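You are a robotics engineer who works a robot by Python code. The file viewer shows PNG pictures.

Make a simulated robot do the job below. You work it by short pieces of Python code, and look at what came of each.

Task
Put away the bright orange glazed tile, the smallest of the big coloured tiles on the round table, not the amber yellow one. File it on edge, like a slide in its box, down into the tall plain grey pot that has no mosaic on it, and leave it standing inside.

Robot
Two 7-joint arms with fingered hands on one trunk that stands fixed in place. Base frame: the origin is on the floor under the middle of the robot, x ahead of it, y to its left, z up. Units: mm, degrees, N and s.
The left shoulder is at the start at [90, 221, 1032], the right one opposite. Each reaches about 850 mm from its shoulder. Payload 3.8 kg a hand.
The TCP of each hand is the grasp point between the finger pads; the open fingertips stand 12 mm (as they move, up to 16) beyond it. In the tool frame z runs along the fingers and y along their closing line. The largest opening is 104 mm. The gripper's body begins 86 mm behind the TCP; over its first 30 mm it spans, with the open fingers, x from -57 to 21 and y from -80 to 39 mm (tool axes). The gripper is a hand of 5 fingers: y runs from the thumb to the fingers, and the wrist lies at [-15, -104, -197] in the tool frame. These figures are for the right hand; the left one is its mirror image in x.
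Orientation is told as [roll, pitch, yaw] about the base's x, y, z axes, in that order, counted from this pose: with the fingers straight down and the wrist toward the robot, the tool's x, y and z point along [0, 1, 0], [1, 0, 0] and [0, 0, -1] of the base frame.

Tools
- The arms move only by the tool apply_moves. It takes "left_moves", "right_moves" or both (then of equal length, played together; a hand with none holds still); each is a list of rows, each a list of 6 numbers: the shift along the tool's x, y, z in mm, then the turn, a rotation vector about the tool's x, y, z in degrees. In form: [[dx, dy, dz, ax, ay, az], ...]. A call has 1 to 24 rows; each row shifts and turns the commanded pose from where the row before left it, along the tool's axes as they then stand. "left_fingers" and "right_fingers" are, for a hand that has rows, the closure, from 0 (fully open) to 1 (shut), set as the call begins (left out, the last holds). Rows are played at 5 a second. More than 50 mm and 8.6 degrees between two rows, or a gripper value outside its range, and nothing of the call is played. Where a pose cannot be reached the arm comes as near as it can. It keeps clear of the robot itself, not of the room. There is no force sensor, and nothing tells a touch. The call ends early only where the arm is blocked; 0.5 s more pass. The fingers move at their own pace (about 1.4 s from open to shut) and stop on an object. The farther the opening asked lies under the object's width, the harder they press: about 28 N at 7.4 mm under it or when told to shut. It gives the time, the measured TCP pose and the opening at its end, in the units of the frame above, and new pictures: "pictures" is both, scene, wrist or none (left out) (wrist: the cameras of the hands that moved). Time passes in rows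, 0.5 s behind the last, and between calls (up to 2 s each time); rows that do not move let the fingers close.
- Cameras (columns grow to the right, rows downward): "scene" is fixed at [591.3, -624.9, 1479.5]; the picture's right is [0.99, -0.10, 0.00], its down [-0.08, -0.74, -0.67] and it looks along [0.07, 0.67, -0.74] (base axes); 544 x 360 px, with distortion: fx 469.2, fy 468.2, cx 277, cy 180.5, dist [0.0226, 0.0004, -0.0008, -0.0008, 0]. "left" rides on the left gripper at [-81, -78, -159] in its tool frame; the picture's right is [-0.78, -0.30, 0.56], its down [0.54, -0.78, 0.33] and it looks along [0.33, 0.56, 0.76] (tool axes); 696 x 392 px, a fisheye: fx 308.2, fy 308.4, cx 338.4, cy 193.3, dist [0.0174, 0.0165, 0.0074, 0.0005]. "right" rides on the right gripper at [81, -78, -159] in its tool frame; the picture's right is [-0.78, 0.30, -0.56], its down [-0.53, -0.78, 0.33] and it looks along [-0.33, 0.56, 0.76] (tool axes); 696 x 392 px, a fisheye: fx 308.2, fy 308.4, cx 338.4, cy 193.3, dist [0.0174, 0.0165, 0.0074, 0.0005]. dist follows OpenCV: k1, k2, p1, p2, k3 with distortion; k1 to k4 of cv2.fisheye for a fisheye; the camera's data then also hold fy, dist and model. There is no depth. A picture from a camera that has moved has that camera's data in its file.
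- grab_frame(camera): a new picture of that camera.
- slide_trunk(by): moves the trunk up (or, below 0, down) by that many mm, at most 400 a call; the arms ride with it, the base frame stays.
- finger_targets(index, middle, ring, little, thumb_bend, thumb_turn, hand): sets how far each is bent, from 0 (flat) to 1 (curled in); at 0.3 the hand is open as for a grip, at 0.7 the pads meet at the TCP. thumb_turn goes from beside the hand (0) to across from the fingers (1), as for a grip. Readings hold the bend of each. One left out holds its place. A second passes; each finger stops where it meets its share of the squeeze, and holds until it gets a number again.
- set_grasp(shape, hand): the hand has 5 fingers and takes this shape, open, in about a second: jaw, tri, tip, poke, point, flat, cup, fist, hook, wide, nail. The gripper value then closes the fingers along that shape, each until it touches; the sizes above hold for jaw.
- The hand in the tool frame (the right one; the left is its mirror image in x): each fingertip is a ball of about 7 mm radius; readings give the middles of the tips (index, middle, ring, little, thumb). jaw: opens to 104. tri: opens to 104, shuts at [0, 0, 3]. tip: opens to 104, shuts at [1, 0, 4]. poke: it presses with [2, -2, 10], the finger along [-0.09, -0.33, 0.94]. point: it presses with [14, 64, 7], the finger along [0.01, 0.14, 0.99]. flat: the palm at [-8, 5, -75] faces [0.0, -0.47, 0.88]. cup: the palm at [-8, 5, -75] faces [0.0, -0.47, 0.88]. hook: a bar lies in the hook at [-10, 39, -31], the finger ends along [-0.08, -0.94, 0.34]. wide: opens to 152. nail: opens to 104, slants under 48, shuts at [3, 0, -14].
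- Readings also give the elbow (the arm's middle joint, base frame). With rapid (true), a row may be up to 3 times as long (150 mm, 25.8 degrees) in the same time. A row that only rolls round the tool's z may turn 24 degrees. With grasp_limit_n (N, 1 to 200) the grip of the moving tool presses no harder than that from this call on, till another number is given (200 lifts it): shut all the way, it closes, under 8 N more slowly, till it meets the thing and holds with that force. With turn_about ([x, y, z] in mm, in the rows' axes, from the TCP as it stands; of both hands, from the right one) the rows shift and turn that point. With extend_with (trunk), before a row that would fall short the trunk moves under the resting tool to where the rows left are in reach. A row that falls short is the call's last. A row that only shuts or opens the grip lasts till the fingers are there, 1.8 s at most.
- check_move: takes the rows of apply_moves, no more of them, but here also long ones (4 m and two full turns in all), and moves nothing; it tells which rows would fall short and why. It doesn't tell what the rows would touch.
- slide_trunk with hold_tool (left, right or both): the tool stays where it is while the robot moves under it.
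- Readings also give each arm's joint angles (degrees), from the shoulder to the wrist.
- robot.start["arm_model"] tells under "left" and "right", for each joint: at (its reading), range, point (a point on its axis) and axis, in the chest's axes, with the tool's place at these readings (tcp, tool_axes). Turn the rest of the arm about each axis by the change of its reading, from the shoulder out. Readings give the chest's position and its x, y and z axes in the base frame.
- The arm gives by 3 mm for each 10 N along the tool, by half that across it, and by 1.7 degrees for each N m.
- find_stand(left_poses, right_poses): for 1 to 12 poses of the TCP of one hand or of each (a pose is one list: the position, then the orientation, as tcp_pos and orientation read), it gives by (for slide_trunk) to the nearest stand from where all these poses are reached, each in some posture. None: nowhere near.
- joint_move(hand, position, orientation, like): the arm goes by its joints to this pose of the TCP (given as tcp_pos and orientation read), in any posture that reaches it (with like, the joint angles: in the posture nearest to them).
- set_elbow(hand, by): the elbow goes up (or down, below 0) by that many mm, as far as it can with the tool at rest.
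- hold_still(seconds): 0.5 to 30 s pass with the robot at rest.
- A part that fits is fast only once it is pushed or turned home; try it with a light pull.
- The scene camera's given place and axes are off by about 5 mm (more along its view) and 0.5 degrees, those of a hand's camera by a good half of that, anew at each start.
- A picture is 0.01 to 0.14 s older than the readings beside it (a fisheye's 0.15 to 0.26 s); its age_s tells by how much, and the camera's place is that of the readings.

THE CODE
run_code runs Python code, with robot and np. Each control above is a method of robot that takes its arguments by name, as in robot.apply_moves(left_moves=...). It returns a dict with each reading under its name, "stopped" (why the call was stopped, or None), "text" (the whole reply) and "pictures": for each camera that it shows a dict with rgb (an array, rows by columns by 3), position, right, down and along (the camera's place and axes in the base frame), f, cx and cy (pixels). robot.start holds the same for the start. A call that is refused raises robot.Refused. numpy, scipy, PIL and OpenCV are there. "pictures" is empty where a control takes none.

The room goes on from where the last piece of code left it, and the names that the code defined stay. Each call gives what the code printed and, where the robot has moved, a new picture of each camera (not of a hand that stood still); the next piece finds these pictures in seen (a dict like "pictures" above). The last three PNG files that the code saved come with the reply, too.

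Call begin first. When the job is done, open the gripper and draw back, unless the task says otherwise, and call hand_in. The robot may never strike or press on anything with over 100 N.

Request:
begin()

```text
The code runs in /workdir/runs/start0.
time_s: 0.0
left_tcp_pos: [551.9, 59.4, 1049.8]
left_orientation: [0.1, 0.0, 0.2]
left_width: 103.8
left_shape: jaw
left_bend: [0.3, 0.3, 0.3, 0.3, 0.3, 0.97]
left_fingertips: [[-6.4, 57.9, 3.0], [11.0, 58.9, 4.1], [27.4, 59.9, -0.3], [43.2, 57.2, -19.6], [-0.2, -58.7, 2.3]]
left_joint angles: [102.8, 22.6, -48.4, 100.8, 54.1, -115.2, 56.0]
left_elbow: [370.6, 310.2, 1035.7]
right_tcp_pos: [461.0, -271.0, 964.5]
right_orientation: [0.1, 0.1, 0.0]
right_width: 103.7
right_shape: jaw
right_bend: [0.3, 0.3, 0.3, 0.3, 0.3, 0.97]
right_fingertips: [[5.8, 58.5, 3.1], [-10.7, 59.6, 3.7], [-28.2, 59.1, 0.0], [-42.6, 57.2, -18.7], [-0.2, -59.1, 2.0]]
right_joint angles: [62.8, 74.7, -16.5, 132.8, 74.4, -95.4, 45.6]
right_elbow: [173.7, -498.0, 995.1]
trunk travel left (down, up): [-125.0, 331.0]
chest position: [51.2, 0.2, 1042.2]
chest axes: [[0.9593, 0.0004, -0.2825], [-0.0004, 1.0, 0.0001], [0.2825, 0.0001, 0.9593]]
at 0 s; pictures: scene, right, left
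```

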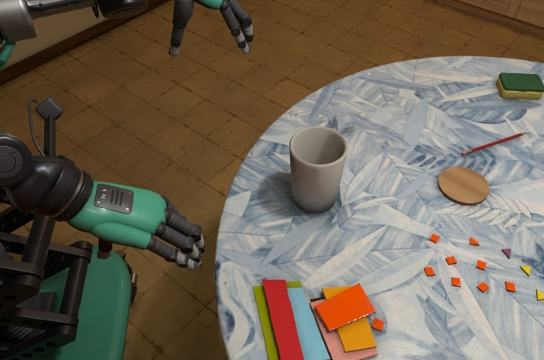

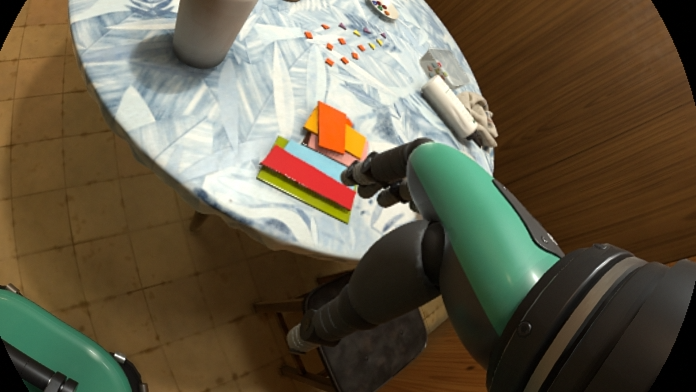

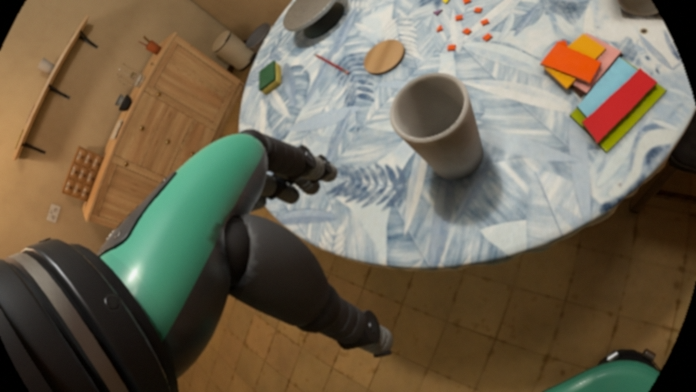

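```python
import cv2, numpy as np
from PIL import Image
S=robot.start
print(S.keys())
for k,p in S['pictures'].items():
    print(k,{a:(b if a!='rgb' else b.shape) for a,b in p.items()})
print(S['arm_model'])
def crop(p,box,s,name):
    im=p['rgb'][box[1]:box[3],box[0]:box[2]]
    im=cv2.resize(im,None,fx=s,fy=s,interpolation=cv2.INTER_CUBIC)
    Image.fromarray(im).save(name)
P0=S['pictures']
crop(P0['scene'],(240,250,420,360),6,'a.png')
crop(P0['right'],(240,80,400,240),6,'b.png')
crop(P0['left'],(520,15,680,165),6,'c.png')
```

```text
dict_keys(['stopped', 'text', 'time_s', 'left_tcp_pos', 'left_orientation', 'left_width', 'left_shape', 'left_bend', 'left_fingertips', 'left_joint angles', 'left_elbow', 'right_tcp_pos', 'right_orientation', 'right_width', 'right_shape', 'right_bend', 'right_fingertips', 'right_joint angles', 'right_elbow', 'trunk travel left (down, up)', 'chest position', 'chest axes', 'pictures', 'arm_model'])
scene {'position': array([ 591.3, -624.9, 1479.5]), 'right': array([ 0.9945, -0.1044,  0.    ]), 'down': array([-0.0774, -0.7377, -0.6706]), 'along': array([ 0.07  ,  0.667 , -0.7418]), 'f': 469.2, 'cx': 277.0, 'cy': 180.5, 'fy': 468.2, 'dist': array([ 0.0226,  0.0004, -0.0008, -0.0008,  0.    ]), 'model': 'radial', 'age_s': 0.028, 'rgb': (360, 544, 3)}
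right {'position': array([ 385.5, -190.3, 1124.1]), 'right': array([ 0.2975, -0.7758,  0.5564]), 'down': array([-0.7765, -0.5357, -0.3317]), 'along': array([ 0.5554, -0.3334, -0.7619]), 'f': 308.2, 'cx': 338.4, 'cy': 193.3, 'fy': 308.4, 'dist': array([0.0174, 0.0165, 0.0074, 0.0005]), 'model': 'fisheye', 'age_s': 0.167, 'rgb': (392, 696, 3)}
left {'position': array([ 475.2,  -20.8, 1210.3]), 'right': array([-0.2944, -0.7768, -0.5567]), 'down': array([-0.778 ,  0.5332, -0.3324]), 'along': array([ 0.555 ,  0.3352, -0.7613]), 'f': 308.2, 'cx': 338.4, 'cy': 193.3, 'fy': 308.4, 'dist': array([0.0174, 0.0165, 0.0074, 0.0005]), 'model': 'fisheye', 'age_s': 0.201, 'rgb': (392, 696, 3)}
{'left': {'at': [102.81, 22.59, -48.39, 100.83, 54.14, -115.17, 56.0], 'range': [[-66.0, 170.0], [-23.0, 147.0], [-147.0, 147.0], [2.0, 144.0], [-164.0, 164.0], [-115.0, 115.0], [-172.0, 172.0]], 'point': [[39.6, 152.1, 0.2], [39.6, 221.2, 0.2], [118.5, 254.8, 18.1], [306.4, 312.9, 81.1], [329.2, 241.5, 160.3], [320.5, 74.2, 307.5], [364.7, 74.2, 274.7]], 'axis': [[0.0, -1.0, 0.0001], [-0.222, 0.0001, 0.975], [-0.9003, -0.3841, -0.205], [0.4147, -0.6132, -0.6723], [0.0389, 0.7501, -0.6602], [-0.4939, -0.5599, -0.6653], [-0.8028, -0.0004, 0.5963]], 'slides': [False, False, False, False, False, False, False], 'tcp': [476.4, 59.3, 147.8], 'tool_axes': [[-0.0009, 1.0, -0.0005], [0.9593, 0.001, 0.2822], [0.2822, -0.0002, -0.9593]]}, 'right': {'at': [62.85, 74.67, -16.52, 132.79, 74.4, -95.41, 45.56], 'range': [[-66.0, 170.0], [-23.0, 147.0], [-147.0, 147.0], [2.0, 144.0], [-164.0, 164.0], [-115.0, 115.0], [-172.0, 172.0]], 'point': [[39.6, -152.0, 0.2], [39.6, -221.0, 0.2], [60.2, -305.5, -10.4], [128.5, -500.4, -13.5], [183.0, -445.3, 63.2], [258.8, -286.9, 200.6], [303.0, -286.9, 167.8]], 'axis': [[0.0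, -1.0, 0.0001], [-0.456, 0.0, -0.89], [0.2353, -0.9644, -0.1205], [-0.6932, -0.2534, 0.6748], [0.3401, 0.7104, 0.6162], [0.4257, -0.7006, 0.5727], [0.8027, 0.0002, -0.5964]], 'slides': [False, False, False, False, False, False, False], 'tcp': [414.7, -271.8, 40.9], 'tool_axes': [[0.0001, 1.0, 0.0005], [0.9594, -0.0003, 0.2821], [0.2821, 0.0005, -0.9594]]}}
at 0 s; pictures: a.png, b.png, c.png
```

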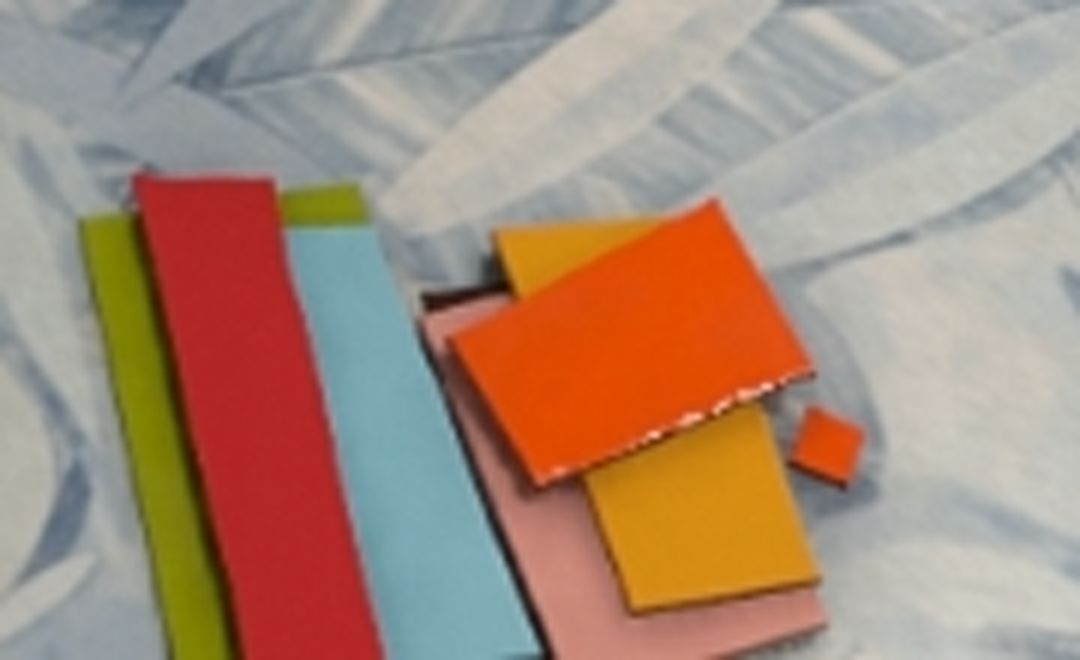

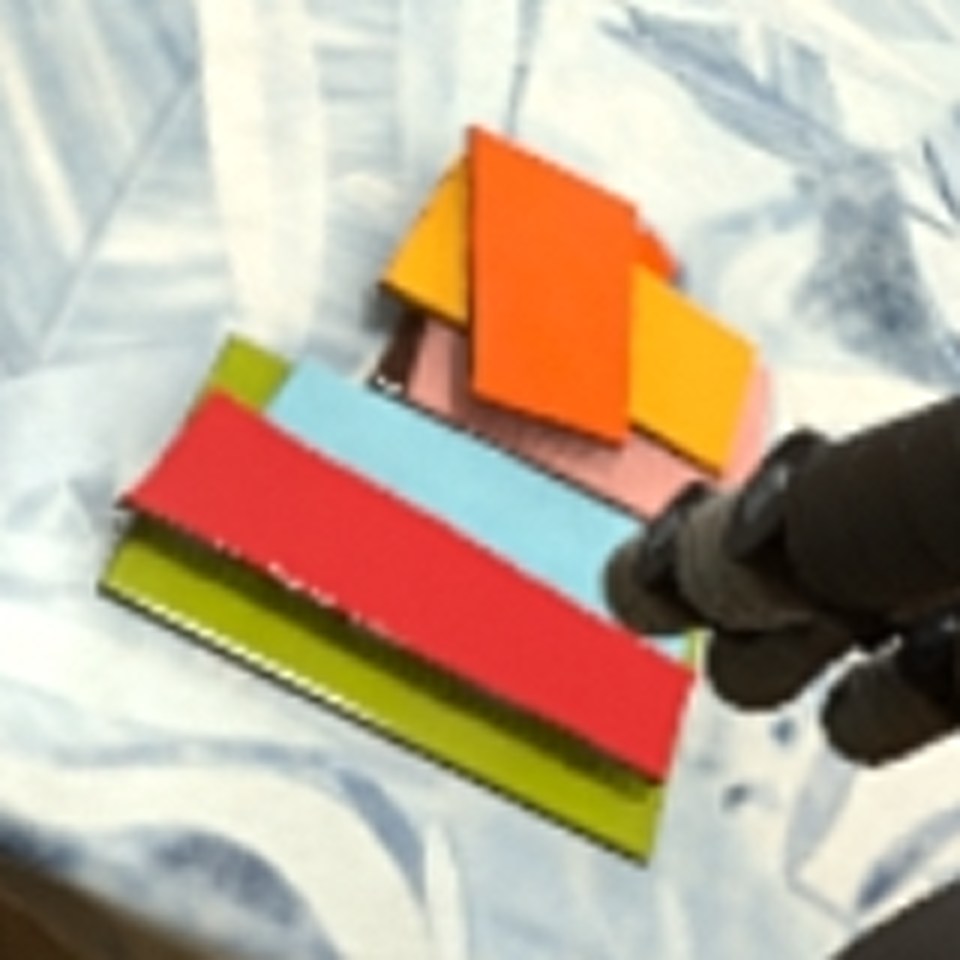

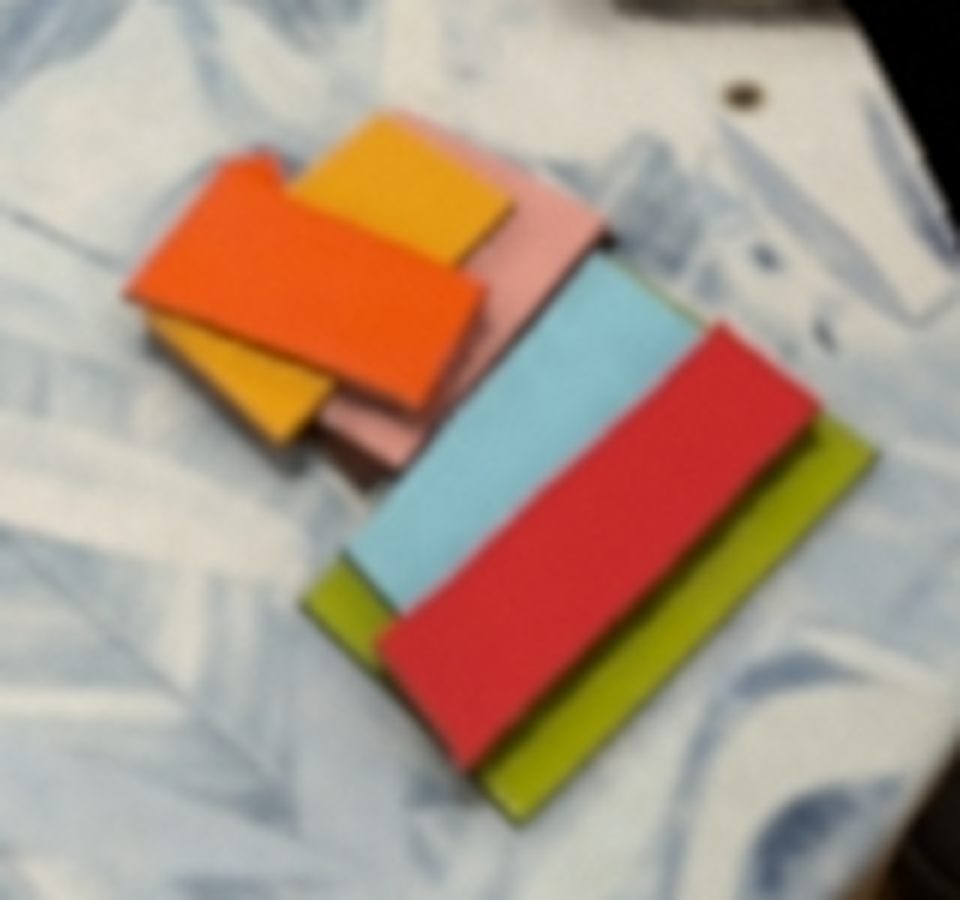

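```python
from scipy.spatial.transform import Rotation as Rot
from scipy.optimize import least_squares
np.set_printoptions(precision=1,suppress=True)
def K(p): return np.array([[p['f'],0,p['cx']],[0,p['fy'],p['cy']],[0,0,1.]])
def Rc(p): 
    M=np.array([p['right'],p['down'],p['along']]); U,_,V=np.linalg.svd(M); return U@V
def ray(p,uv):
    a=np.array(uv,float).reshape(1,1,2)
    if p['model']=='fisheye': n=cv2.fisheye.undistortPoints(a,K(p),np.array(p['dist'],float))
    else: n=cv2.undistortPoints(a,K(p),np.array(p['dist'],float))
    d=Rc(p).T@np.array([*n.ravel(),1.]); return d/np.linalg.norm(d)
def proj(p,X):
    X=np.atleast_2d(np.array(X,float)); c=(X-p['position'])@Rc(p).T
    if p['model']=='fisheye':
        r=np.hypot(c[:,0],c[:,1]); th=np.arctan2(r,c[:,2]); k=p['dist']
        td=th*(1+k[0]*th**2+k[1]*th**4+k[2]*th**6+k[3]*th**8)
        return np.stack([p['cx']+p['f']*td*c[:,0]/r,p['cy']+p['fy']*td*c[:,1]/r],1)
    return cv2.projectPoints(c,np.zeros(3),np.zeros(3),K(p),np.array(p['dist'],float))[0].reshape(-1,2)
def onz(p,uv,z):
    d=ray(p,uv); return p['position']+d*(z-p['position'][2])/d[2]
def tri(obs):
    A=np.zeros((3,3));b=np.zeros(3)
    for p,uv in obs:
        d=ray(p,uv);M=np.eye(3)-np.outer(d,d);A+=M;b+=M@p['position']
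    X=np.linalg.solve(A,b)
    return X,[ (proj(p,X)[0]-uv) for p,uv in obs]
def uc(x,y,o,s): return np.array([o[0]+(x+.5)/s-.5,o[1]+(y+.5)/s-.5])
sc=lambda x,y:(P0['scene'],uc(x,y,(240,250),6))
rr=lambda x,y:(P0['right'],uc(x,y,(240,80),6))
ll=lambda x,y:(P0['left'],uc(x,y,(520,15),6))
pts={'o1':[sc(716,198),rr(472,125),ll(125,293)],
'o2':[sc(815,372),rr(637,207),ll(225,160)],
'o3':[sc(538,485),rr(625,440),ll(487,288)],
'o4':[sc(447,341),rr(472,395),ll(418,408)],
'am1':[sc(494,231),rr(383,282),ll(282,442)],
'am3':[sc(632,610),rr(722,474),ll(514,205)],
'am2':[sc(820,578),rr(756,345),ll(385,114)],
'g1':[sc(80,219),rr(98,585),ll(520,823)],
'g2':[sc(358,184),rr(232,335),ll(301,603)],
'r1':[sc(134,177),rr(120,500),ll(468,768)],
'r2':[sc(273,179),rr(218,390),ll(377,648)],
}
T={}
for k,o in pts.items():
    X,e=tri(o);T[k]=X;print(k,X,np.array(e).ravel())
for a,b in ['12','23','34','41']: print(np.linalg.norm(T['o'+a]-T['o'+b]))
crop(P0['scene'],(270,110,370,225),8,'a.png')
crop(P0['left'],(370,55,510,205),6,'b.png')
crop(P0['right'],(150,0,510,160),3,'c.png')
```

```text
o1 [ 765.1 -247.6  789.5] [-1.1  1.2  2.4 -1.5 -0.9  2. ]
o2 [ 779.8 -301.   790.9] [-0.8  0.9  3.2 -1.5 -0.7  3. ]
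o3 [ 701.8 -323.5  790.7] [-1.   0.6  2.4 -0.8 -1.2  1.8]
o4 [ 685.4 -281.4  789.4] [-0.9  0.8  2.4 -1.5 -0.7  2.2]
am1 [ 703.2 -248.7  784.6] [-1.3  1.2  2.3 -1.7 -0.9  1.9]
am3 [ 720.1 -355.8  784.6] [-1.1  0.9  2.4 -1.2 -1.   2.1]
am2 [ 768.2 -352.7  785.7] [-1.4  0.7  2.7 -0.6 -1.6  2. ]
g1 [ 589.9 -227.6  776.1] [-1.5  0.9  2.5 -1.7 -1.2  1.6]
g2 [ 668.9 -224.4  774.6] [-1.4  1.1  2.2 -1.6 -1.1  1.5]
r1 [ 605.4 -221.7  785.7] [-1.7  1.   2.8 -1.8 -1.5  1.7]
r2 [ 644.  -226.7  785.4] [-1.6  1.2  1.7 -1.6 -1.3  0.8]
55.346972280229224
81.19192440821412
45.19994992633476
86.59066901762397
at 0 s; pictures: a.png, b.png, c.png
```

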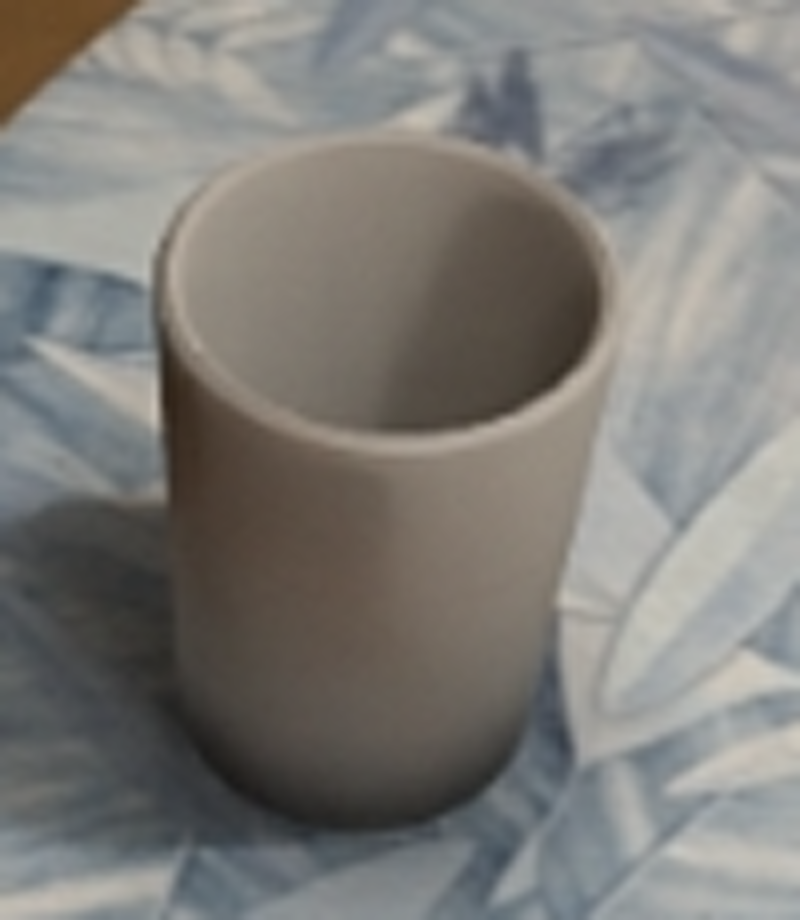

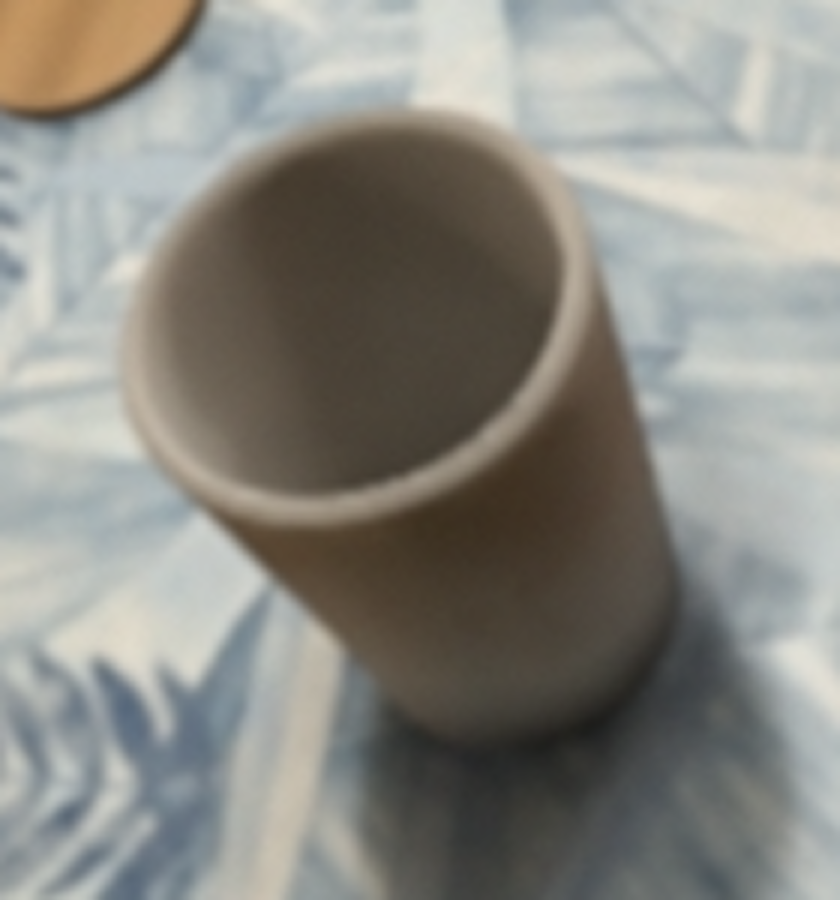

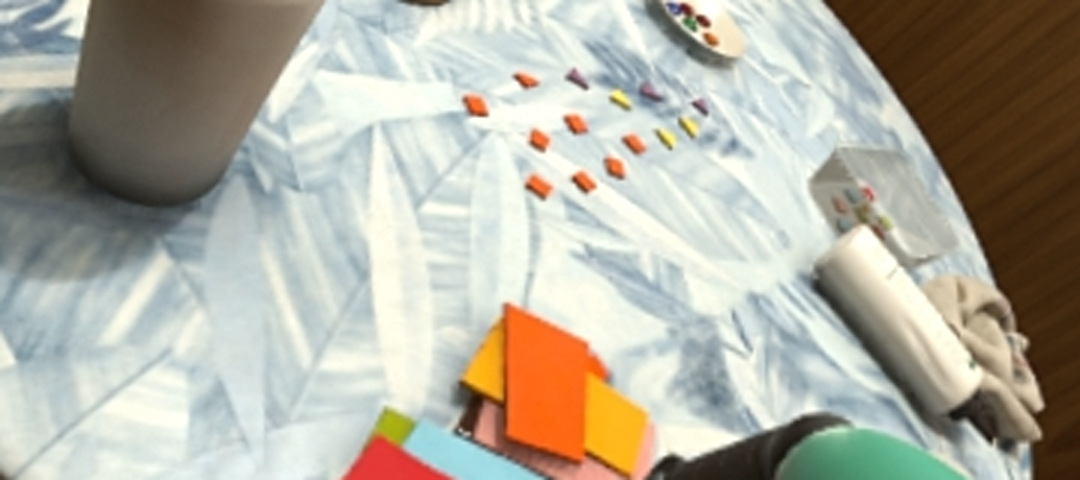

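```python
sc2=lambda x,y:uc(x,y,(270,110),8)
ll2=lambda x,y:uc(x,y,(370,55),6)
rim_s_in=[sc2(*a) for a in [(178,290),(200,215),(280,160),(390,143),(500,168),(575,225),(600,290),(575,360),(500,414),(400,433),(290,412),(210,360)]]
rim_l_in=[ll2(*a) for a in [(148,360),(170,275),(240,190),(330,138),(420,123),(500,150),(555,220),(563,290),(530,370),(460,440),(380,482),(300,494),(220,470),(168,420)]]
rim_s_out=[sc2(*a) for a in [(157,290),(185,205),(270,150),(390,128),(510,155),(590,215),(622,290)]]
rim_l_out=[ll2(*a) for a in [(122,360),(150,262),(230,175),(330,120),(420,105),(515,135),(578,215),(135,430),(200,503)]]
def fitc(sets,x0):
    def res(x):
        r=[]
        for p,uvs in sets:
            for uv in uvs:
                X=onz(p,uv,x[2]); r.append(np.hypot(X[0]-x[0],X[1]-x[1])-x[3])
        return r
    s=least_squares(res,x0);return s.x,np.std(s.fun)
print(fitc([(P0['scene'],rim_s_in),(P0['left'],rim_l_in)],[700,-60,900,45]))
print(fitc([(P0['scene'],rim_s_out),(P0['left'],rim_l_out)],[700,-60,900,45]))
r3=lambda x,y:(P0['right'],uc(x,y,(150,0),3))
for s_,r_,l_ in [((434.5,238),(475,104),(452,47.5)),((429,271.5),(539,186),(487.5,37))]:
    print(tri([(P0['scene'],np.array(s_)),r3(*r_),(P0['left'],np.array(l_))]))
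crop(P0['left'],(220,0,696,130),3,'a.png')
```

```text
(array([723.5, -43.5, 916.8,  45.2]), np.float64(0.7927230834990315))
(array([724.3, -42.6, 915. ,  51.1]), np.float64(0.7588200397568263))
(array([ 926.8, -162.7,  772.5]), [array([-0.8,  1.2]), array([ 2.2, -1.2]), array([-0.7,  1.9])])
(array([ 894.8, -229.5,  773. ]), [array([-0.6,  1. ]), array([ 2.1, -1.3]), array([-0.4,  2.1])])
at 0 s; pictures: a.png
```

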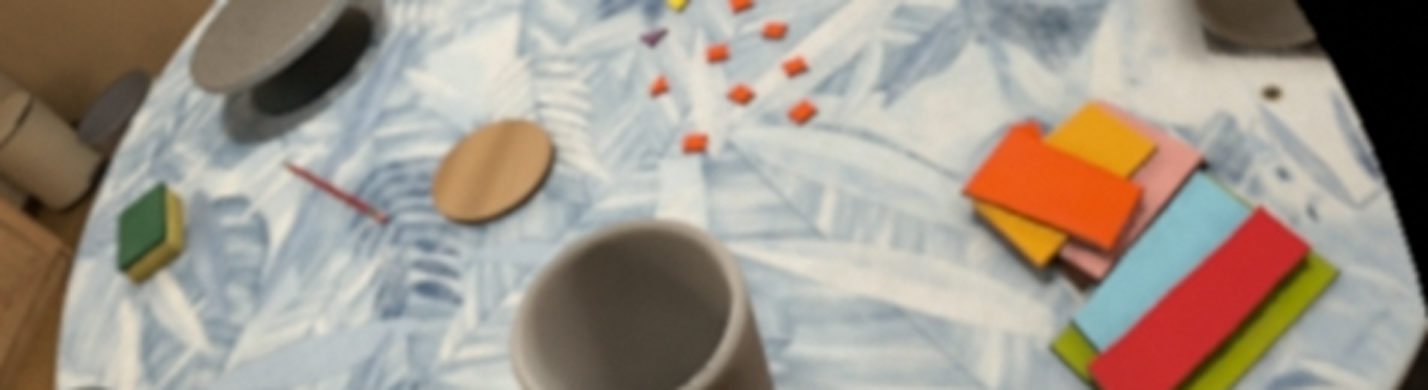

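```python
R0=np.array([[0,1,0],[1,0,0],[0,0,-1.]]).T
def o2R(o): return Rot.from_euler('xyz',o,degrees=True).as_matrix()@R0
def R2o(R): return Rot.from_matrix(R@R0.T).as_euler('xyz',degrees=True)
ST=dict(S)
def upd(r):
    global ST
    for k,v in r.items():
        if k!='pictures': ST[k]=v
    if r.get('stopped'): print('STOPPED',r['stopped'])
    return r
def pose(h): return np.array(ST[h+'_tcp_pos'],float),o2R(ST[h+'_orientation'])
def rows_to(p0,Ra,p1,Rb,step=30,ang=6,n=None):
    rv=Rot.from_matrix(Ra.T@Rb).as_rotvec()
    if n is None: n=max(1,int(np.ceil(max(np.linalg.norm(p1-p0)/step,np.degrees(np.linalg.norm(rv))/ang))))
    rows=[];R=Ra
    for i in range(n):
        rows.append([*map(float,R.T@(p1-p0)/n),*map(float,np.degrees(rv/n))]); R=R@Rot.from_rotvec(rv/n).as_matrix()
    return rows
def show(h):
    print(h,'pos',ST[h+'_tcp_pos'],'ori',ST[h+'_orientation'],'w',ST[h+'_width'],'q',ST[h+'_joint angles'],'elb',ST[h+'_elbow'])
def go(h,p,R=None,step=30,ang=6,**kw):
    p0,Ra=pose(h)
    if R is None: R=Ra
    R=np.array(R,float)
    if R.shape==(3,): R=o2R(R)
    rows=rows_to(p0,Ra,np.array(p,float),R,step,ang)
    for i in range(0,len(rows),24):
        r=upd(robot.apply_moves(**{h+'_moves':rows[i:i+24]},**kw))
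        if r.get('stopped'): break
    show(h); return r
def chk(h,p,R):
    p0,Ra=pose(h);R=np.array(R,float)
    if R.shape==(3,): R=o2R(R)
    rows=rows_to(p0,Ra,np.array(p,float),R,n=12)
    r=robot.check_move(**{h+'_moves':rows}); print(r['text'][:900]); return r
p,R=pose('right');print(p+R@np.array([81,-78,-159]),P0['right']['position'])
chk('right',[560,-330,1050],[0,-15,0])
```

```text
[ 383.3 -190.3 1123.8] [ 385.5 -190.3 1124.1]
every row is in reach
right fingertips at the last pose, as now bent (base frame): [[617.0, -325.0, 1063.0], [618.0, -342.0, 1063.0], [617.0, -359.0, 1067.0], [610.0, -374.0, 1084.0], [504.0, -331.0, 1034.0]]
at 0 s; pictures: scene
```

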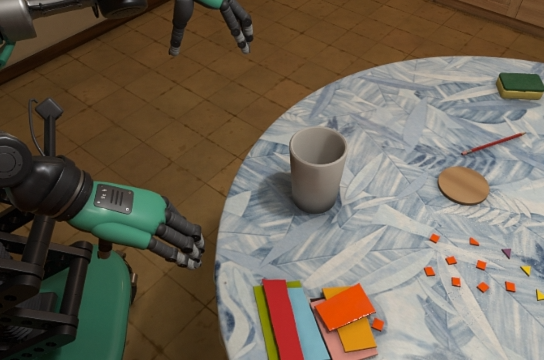

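```python
go('right',[560,-330,1050],[0,-15,0])
go('left',[600,120,1100],[0,-25,0])
```

```text
right pos [560.7, -330.6, 1053.4] ori [0.0, -14.9, 0.0] w 103.8 q [75.4, 65.8, -18.9, 113.9, 63.6, -90.2, 29.3] elb [215.8, -484.5, 990.0]
left pos [597.8, 119.2, 1096.9] ori [-0.1, -25.1, 0.2] w 103.8 q [105.6, 39.7, -53.1, 112.3, 45.1, -95.3, 54.7] elb [330.3, 391.2, 1045.1]
at 3 s; pictures: scene, right, left
```

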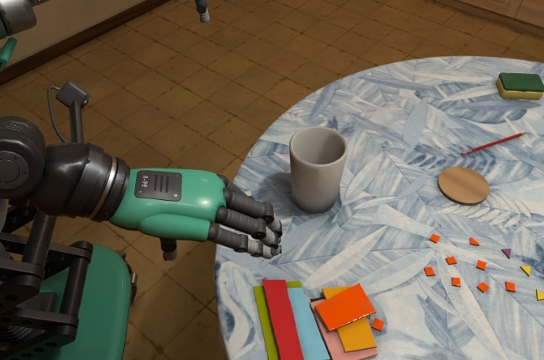

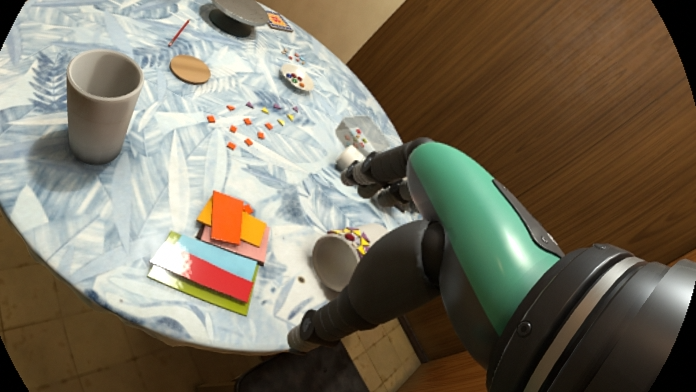

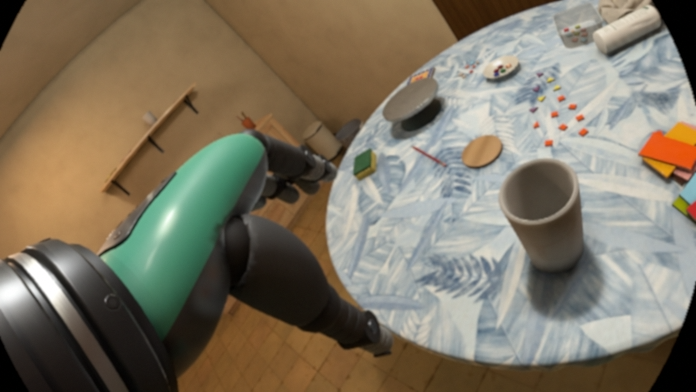

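```python
P1=dict(seen)
def RR(x=None,y=None,z=None):
    if x is None: x=np.cross(y,z)
    if y is None: y=np.cross(z,x)
    if z is None: z=np.cross(x,y)
    M=np.array([x,y,z],float).T; M=M/np.linalg.norm(M,axis=0); U,_,V=np.linalg.svd(M); return U@V
print('pick R 110'); chk('right',[738,-286,790],[0,0,110])
print('pick R 20'); chk('right',[738,-286,790],[0,0,20])
print('pick L -70'); chk('left',[738,-286,790],[0,0,-70])
Rh=RR(x=[0,0,1],z=[0,1,0]); print(R2o(Rh))
print('hand R'); chk('right',[580,-60,1000],Rh)
print('hand L'); chk('left',[580,-60,1050],[0,0,-90])
for yaw in (0,-45,-90): print('pot L',yaw); chk('left',[724,-43,880],[0,0,yaw])
```

```text
pick R 110
right hand would fall short: row 10, 11, 12 (row 10: the arm is stretched; short by 28.0 mm and 10.0 degrees; no clear posture reaches the last pose from here; with extend_with the robot looks for a place from which the rows are in reach)
right fingertips at the last pose, as now bent (base frame): [[713.0, -234.0, 785.0], [729.0, -227.0, 784.0], [745.0, -222.0, 788.0], [759.0, -218.0, 807.0], [759.0, -342.0, 786.0]]
pick R 20
every row is in reach
right fingertips at the last pose, as now bent (base frame): [[791.0, -261.0, 785.0], [798.0, -277.0, 784.0], [803.0, -293.0, 788.0], [807.0, -307.0, 807.0], [683.0, -307.0, 786.0]]
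pick L -70
left hand would fall short: row 10, 11, 12 (row 10: joint 2 at its end (1 is at the shoulder); short by 42.0 mm and 6.0 degrees; no clear posture reaches the last pose from here; with extend_with the robot looks for a place from which the rows are in reach)
left fingertips at the last pose, as now bent (base frame): [[750.0, -343.0, 790.0], [767.0, -338.0, 789.0], [783.0, -333.0, 793.0], [796.0, -325.0, 812.0], [717.0, -231.0, 791.0]]
[90.  0.  0.]
hand R
every row is in reach
right fingertips at the last pose, as now bent (base frame): [[639.0, -57.0, 1003.0], [640.0, -56.0, 986.0], [640.0, -60.0, 969.0], [638.0, -79.0, 954.0], [522.0, -58.0, 997.0]]
hand L
every row is in reach
left fingertips at the last pose, as now bent (base frame): [[574.0, -117.0, 1051.0], [591.0, -118.0, 1050.0], [608.0, -119.0, 1054.0], [623.0, -117.0, 1073.0], [581.0, 0.0, 1052.0]]
pot L 0
every row is in reach
left fingertips at the last pose, as now bent (base frame): [[782.0, -49.0, 880.0], [783.0, -32.0, 879.0], [784.0, -15.0, 883.0], [781.0, 0.0, 902.0], [665.0, -43.0, 882.0]]
pot L -45
every row is in reach
left fingertips at the last pose, as now bent (base frame): [[761.0, -89.0, 880.0], [773.0, -78.0, 879.0], [786.0, -66.0, 883.0], [795.0, -54.0, 902.0], [683.0, -1.0, 881.0]]
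pot L -90
left hand would fall short: row 11, 12 (row 11: the arm is stretched; short by 12.0 mm and 4.0 degrees; no clear posture reaches the last pose from here; it does with the tool turned by [0.0, -30.0, 0.0] degrees about the base axes; with extend_with the robot looks for a place from which the rows are in reach)
left fingertips at the last pose, as now bent (base frame): [[718.0, -101.0, 880.0], [735.0, -102.0, 879.0], [752.0, -103.0, 883.0], [767.0, -101.0, 902.0], [725.0, 16.0, 881.0]]
at 3 s; pictures: scene
```

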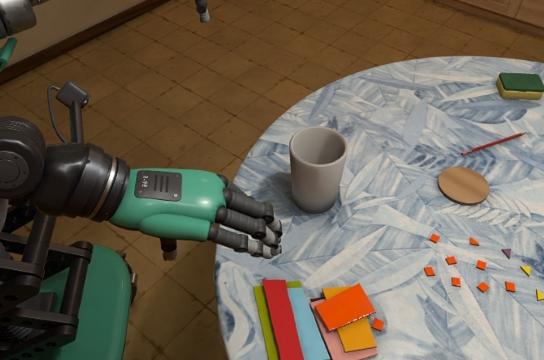

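```python
for ps in ([[738,-286,788,0,0,110]],[[738,-286,788,0,0,-70]],[[738,-286,788,0,0,110],[738,-286,860,0,0,110]],[[738,-286,788,0,-10,110]],[[738,-286,788,10,0,110]]):
    print(ps,robot.find_stand(right_poses=ps)['text'])
print(robot.find_stand(left_poses=[[738,-286,788,0,0,-70]])['text'])
print(ST['trunk travel left (down, up)'],ST['chest position'],ST['chest axes'])
```

```text
[[738, -286, 788, 0, 0, 110]] by: None
[[738, -286, 788, 0, 0, -70]] by: -100.0
[[738, -286, 788, 0, 0, 110], [738, -286, 860, 0, 0, 110]] by: None
[[738, -286, 788, 0, -10, 110]] by: None
[[738, -286, 788, 10, 0, 110]] by: None
by: None
[-125.0, 331.0] [51.9, -0.6, 1042.8] [[0.9588, 0.0, -0.284], [0.0, 1.0, -0.0001], [0.284, 0.0001, 0.9588]]
at 3 s; pictures: scene
```

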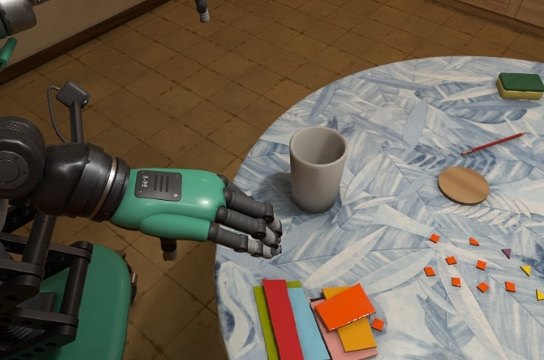

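```python
go('right',[570,-170,1040],Rh)
r=chk('left',[590,0,1080],[0,0,0])
go('left',[590,0,1080],[0,0,0])
```

```text
right pos [572.0, -169.7, 1036.9] ori [89.7, 0.0, -0.2] w 103.8 q [38.1, 36.5, 4.9, 110.3, 97.2, -55.7, 51.7] elb [206.1, -395.7, 823.4]
every row is in reach
left fingertips at the last pose, as now bent (base frame): [[648.0, -5.0, 1079.0], [649.0, 12.0, 1078.0], [650.0, 29.0, 1082.0], [647.0, 44.0, 1101.0], [531.0, 1.0, 1080.0]]
left pos [588.2, 1.5, 1081.7] ori [0.2, 0.2, -0.3] w 103.8 q [117.3, 14.4, -61.0, 81.9, 60.8, -106.0, 56.3] elb [372.4, 266.5, 1102.8]
at 8 s; pictures: scene, right, left
```

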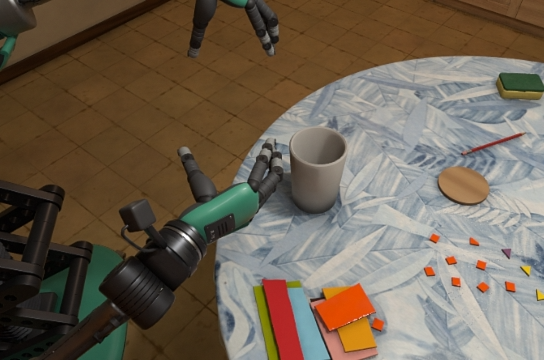

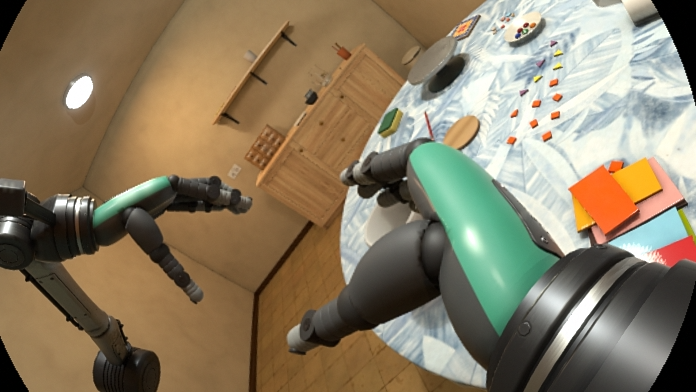

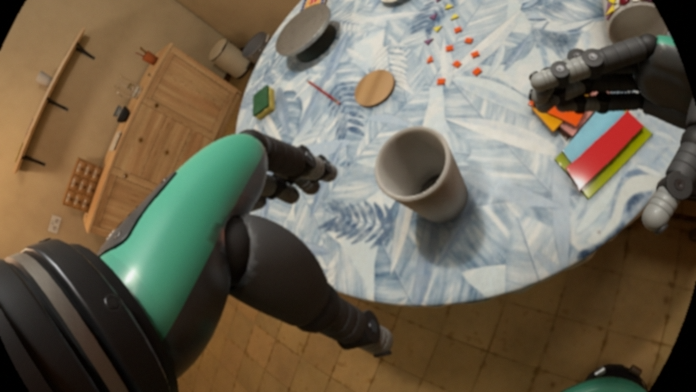

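```python
def rect(p,O,ex,ey,xr,yr,s=4,grid=10,lab=20):
    xs=np.arange(xr[0],xr[1],1/s);ys=np.arange(yr[0],yr[1],1/s)
    X,Y=np.meshgrid(xs,ys)
    W=np.array(O,float)+X.reshape(-1,1)*np.array(ex,float)+Y.reshape(-1,1)*np.array(ey,float)
    uv=proj(p,W).astype(np.float32)
    im=cv2.remap(p['rgb'],uv[:,0].reshape(X.shape),uv[:,1].reshape(X.shape),cv2.INTER_CUBIC)
    if grid:
        ov=im.copy()
        for g in range(int(np.ceil(xr[0]/grid))*grid,int(xr[1]),grid):
            c=int(round((g-xr[0])*s));cv2.line(ov,(c,0),(c,im.shape[0]),(0,255,255) if g==0 else (255,255,255),1)
        for g in range(int(np.ceil(yr[0]/grid))*grid,int(yr[1]),grid):
            c=int(round((g-yr[0])*s));cv2.line(ov,(0,c),(im.shape[1],c),(0,255,255) if g==0 else (255,255,255),1)
        im=cv2.addWeighted(im,.75,ov,.25,0)
        for g in range(int(np.ceil(xr[0]/lab))*lab,int(xr[1]),lab): cv2.putText(im,str(g),(int((g-xr[0])*s)+1,11),0,.38,(255,255,0),1)
        for g in range(int(np.ceil(yr[0]/lab))*lab,int(yr[1]),lab): cv2.putText(im,str(g),(1,int((g-yr[0])*s)-2),0,.38,(255,255,0),1)
    return im
def gam(im,g=0.6): return (255*(im/255.)**g).astype(np.uint8)
def save(im,n): Image.fromarray(im).save(n)
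def grab(c): 
    r=upd(robot.grab_frame(camera=c)); return r['pictures'][c]
def fing(h,v,n=1,**kw):
    r=upd(robot.apply_moves(**{h+'_moves':[[0]*6]*n,h+'_fingers':v},**kw))
    print(h,'close',v,'w',ST[h+'_width'],'bend',ST[h+'_bend'],'tips',ST[h+'_fingertips']); return r
go('left',[590,-60,1080],[0,0,-20])
ims=[];SH={}
for sh,v in (('tri',0.95),('tip',0.95),('nail',0.95),('nail',0.45)):
    upd(robot.set_grasp(shape=sh,hand='left')); fing('left',v)
    upd(robot.hold_still(seconds=0.5))
    pr=grab('right'); p,R=pose('left'); SH[(sh,v)]=(pr,p,R)
    ims.append(gam(rect(pr,p,R[:,1],R[:,2],(-80,80),(-120,20),4)))
save(np.vstack([np.hstack(ims[:2]),np.hstack(ims[2:])]),'a.png')
```

```text
left pos [589.8, -61.0, 1078.4] ori [0.1, -0.3, -20.1] w 103.8 q [119.3, 9.7, -63.3, 75.5, 68.0, -94.2, 41.6] elb [373.4, 244.5, 1104.7]
left close 0.95 w 6.1 bend [0.71, 0.71, 0.97, 0.98, 0.75, 1.0] tips [[-8.4, 4.2, 3.2], [9.2, 5.2, 1.3], [24.5, -6.9, -57.7], [36.5, -8.2, -63.3], [-1.5, -3.5, 0.5]]
left close 0.95 w 3.4 bend [0.67, 0.93, 0.95, 0.96, 0.69, 1.0] tips [[-1.9, 10.0, 4.4], [9.2, -2.8, -48.4], [24.7, -7.3, -56.3], [36.5, -9.0, -61.0], [-0.4, -10.2, 3.6]]
left close 0.95 w 4.6 bend [0.75, 0.93, 0.95, 0.96, 0.5, 1.0] tips [[-4.5, 9.4, -14.5], [8.8, -3.9, -46.5], [25.2, -7.8, -55.1], [35.8, -7.0, -60.6], [-3.2, -10.5, -14.9]]
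left close 0.45 w 56.9 bend [0.53, 0.93, 0.95, 0.96, 0.38, 1.0] tips [[-0.3, 34.6, -7.2], [9.2, -4.1, -48.3], [24.9, -8.8, -55.2], [36.9, -8.8, -62.3], [-0.3, -35.4, -7.3]]
at 24 s; pictures: scene, left, a.png
```

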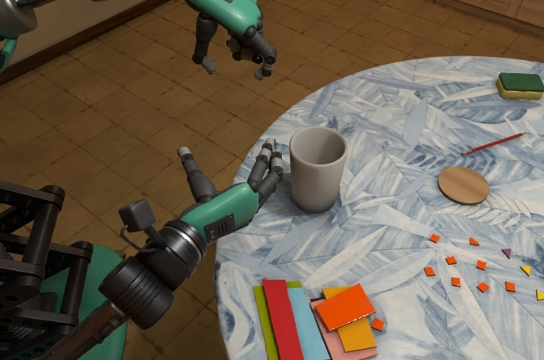

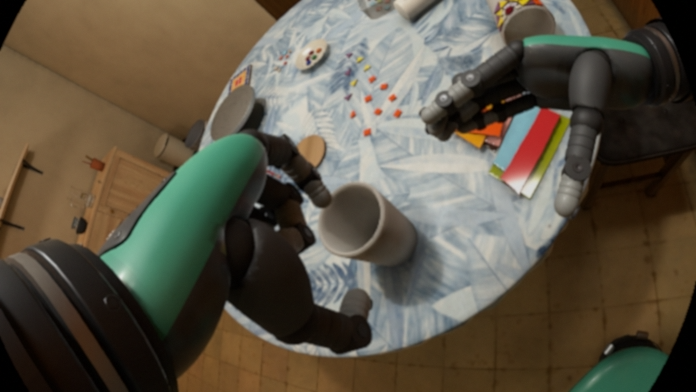

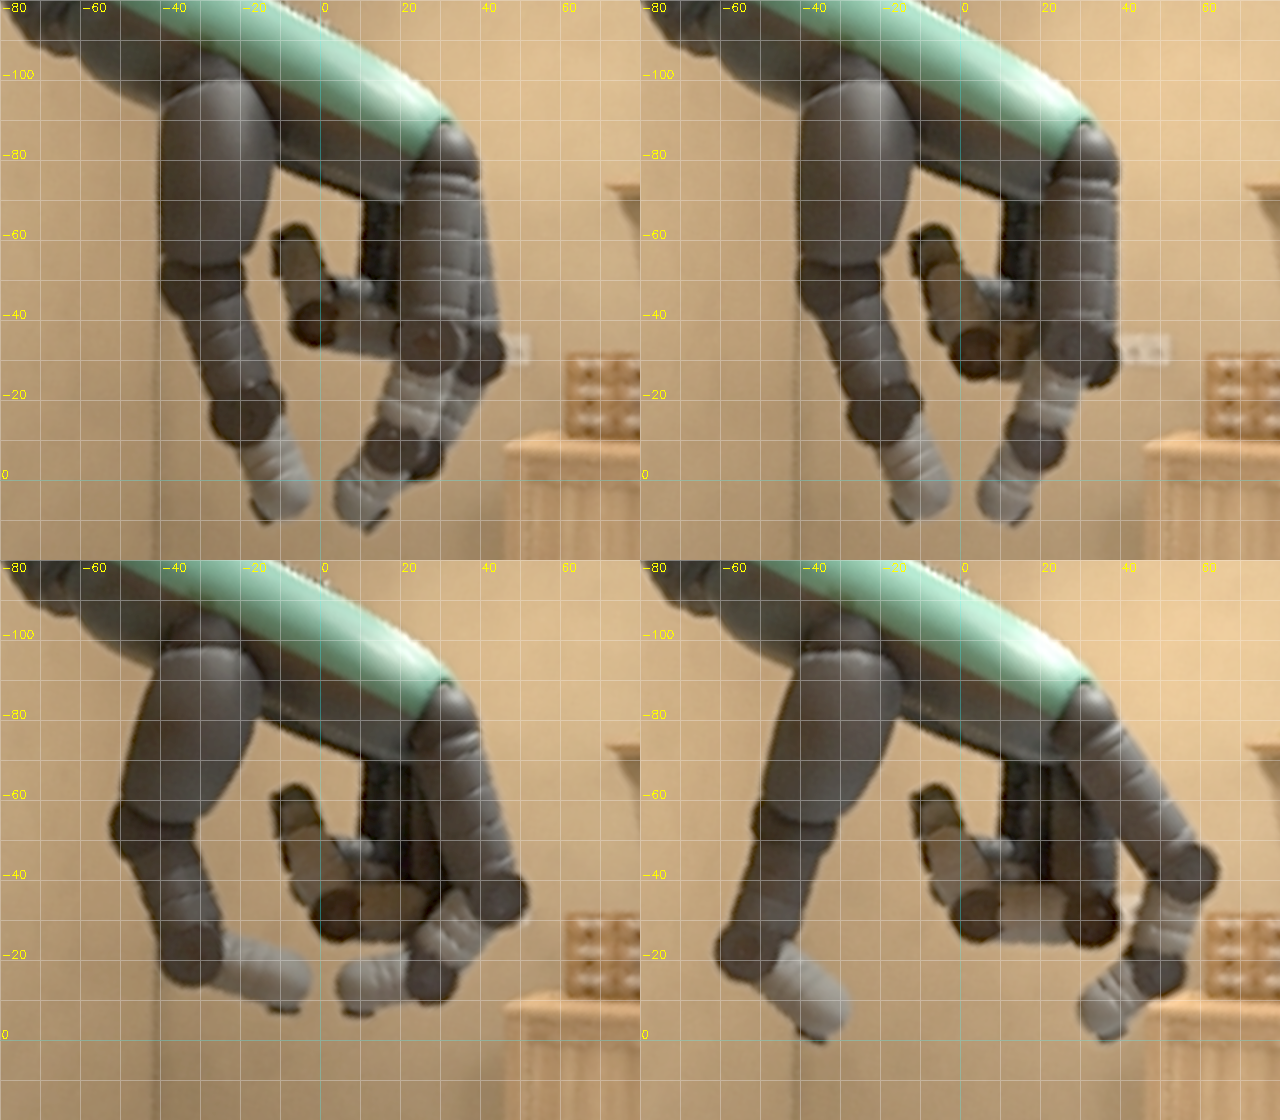

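```python
go('left',[520,200,1060],[0,0,-20])
go('right',[640,-200,1060],[30,0,0])
chk('right',[795,-124,1000],[0,0,0])
go('right',[795,-124,1000],[0,0,0])
upd(robot.hold_still(seconds=0.5))
PA=grab('right'); print(PA['position'])
save(gam(rect(PA,[724,-43,916],[1,0,0],[0,-1,0],(-70,70),(-70,70),6)),'a.png')
```

```text
left pos [524.1, 200.2, 1060.8] ori [-0.2, 0.2, -19.8] w 56.9 q [104.7, 55.2, -47.5, 108.7, 82.6, -97.7, 29.4] elb [274.6, 448.5, 1045.1]
right pos [639.5, -198.4, 1061.4] ori [30.1, 0.1, -0.1] w 103.8 q [90.6, 41.4, -30.6, 86.6, 71.9, -90.2, 41.3] elb [316.0, -401.6, 993.2]
right hand would fall short: row 12 (row 12: the arm is stretched; short by 5.0 mm and 1.0 degrees; no clear posture reaches the last pose from here; it does with the tool turned by [0.0, -15.0, 0.0] degrees about the base axes; with extend_with the robot looks for a place from which the rows are in reach)
right fingertips at the last pose, as now bent (base frame): [[854.0, -119.0, 998.0], [855.0, -136.0, 997.0], [855.0, -153.0, 1001.0], [853.0, -168.0, 1020.0], [737.0, -125.0, 999.0]]
right pos [792.1, -125.7, 996.4] ori [-0.2, -0.2, 0.1] w 103.8 q [117.8, -3.4, -47.8, 10.6, 42.9, -71.8, 11.7] elb [369.3, -181.1, 1111.6]
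[ 713.4  -42.5 1155.8]
at 32 s; pictures: scene, right, left, a.png
```

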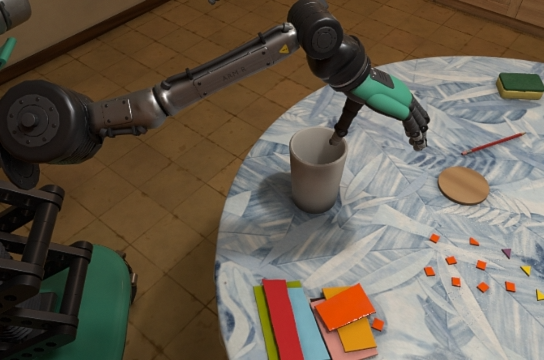

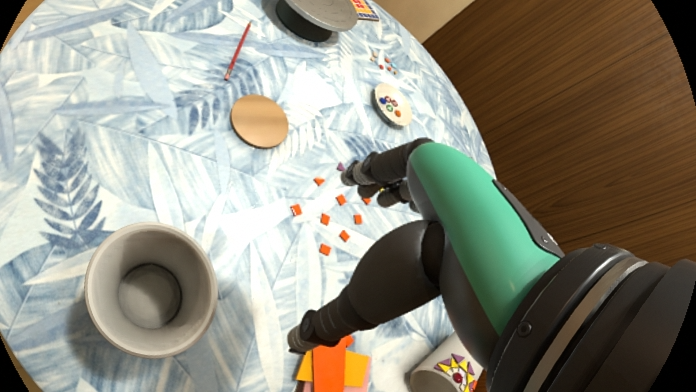

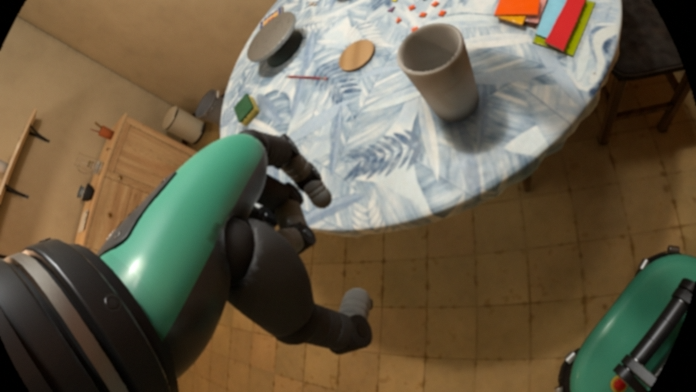

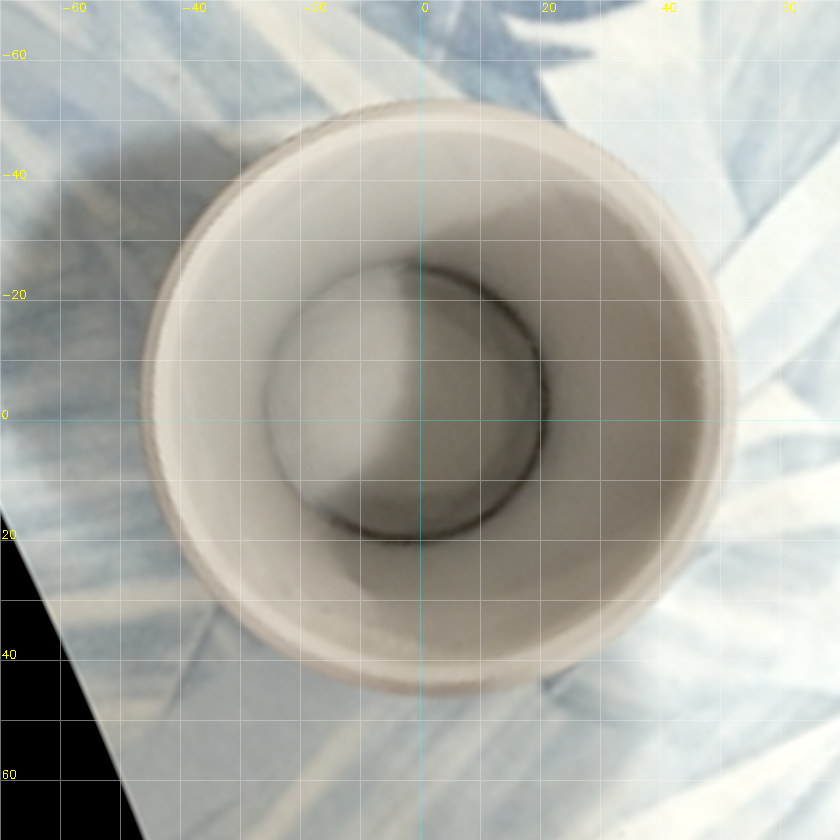

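```python
go('right',[720,-260,980],[0,0,10])
upd(robot.set_grasp(shape='tri',hand='right'))
V=[]
for pos,o in (([733,-290,900],[0,0,19]),([760,-350,880],[0,0,19]),([660,-330,860],[0,0,19]),([733,-290,840],[0,0,19])):
    go('right',pos,o); upd(robot.hold_still(seconds=0.5)); V.append(grab('right'))
ims=[rect(p,[733,-290,790],[1,0,0],[0,-1,0],(-70,70),(-60,60),5) for p in V]
save(np.vstack([np.hstack(ims[:2]),np.hstack(ims[2:])]),'a.png')
print(ST['right_fingertips'])
```

```text
right pos [721.5, -261.4, 983.0] ori [0.0, 0.2, 10.0] w 103.8 q [95.6, 31.3, -38.1, 64.7, 51.8, -88.5, 6.7] elb [350.3, -358.1, 1002.8]
right pos [735.1, -290.3, 897.7] ori [0.2, -0.1, 19.2] w 102.1 q [87.1, 33.3, -35.6, 60.1, 57.0, -79.2, -8.8] elb [339.8, -369.2, 968.9]
right pos [760.9, -348.3, 879.5] ori [0.0, -0.1, 18.8] w 102.1 q [93.5, 29.8, -34.9, 39.3, 57.4, -74.0, -22.7] elb [352.5, -351.4, 998.5]
right pos [660.8, -329.4, 863.7] ori [0.0, -0.2, 19.0] w 102.1 q [69.7, 49.2, -29.3, 83.6, 63.3, -78.3, -3.8] elb [266.6, -434.9, 933.5]
right pos [729.8, -296.4, 840.6] ori [0.0, 0.3, 19.2] w 102.1 q [79.8, 34.9, -35.3, 62.5, 56.6, -74.1, -9.4] elb [320.9, -371.5, 945.1]
[[7.7, 57.7, 3.1], [-9.4, 58.3, 4.5], [-25.2, -6.9, -55.4], [-36.8, -8.2, -61.4], [-0.2, -60.0, 2.2]]
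at 41 s; pictures: scene, right, a.png
```

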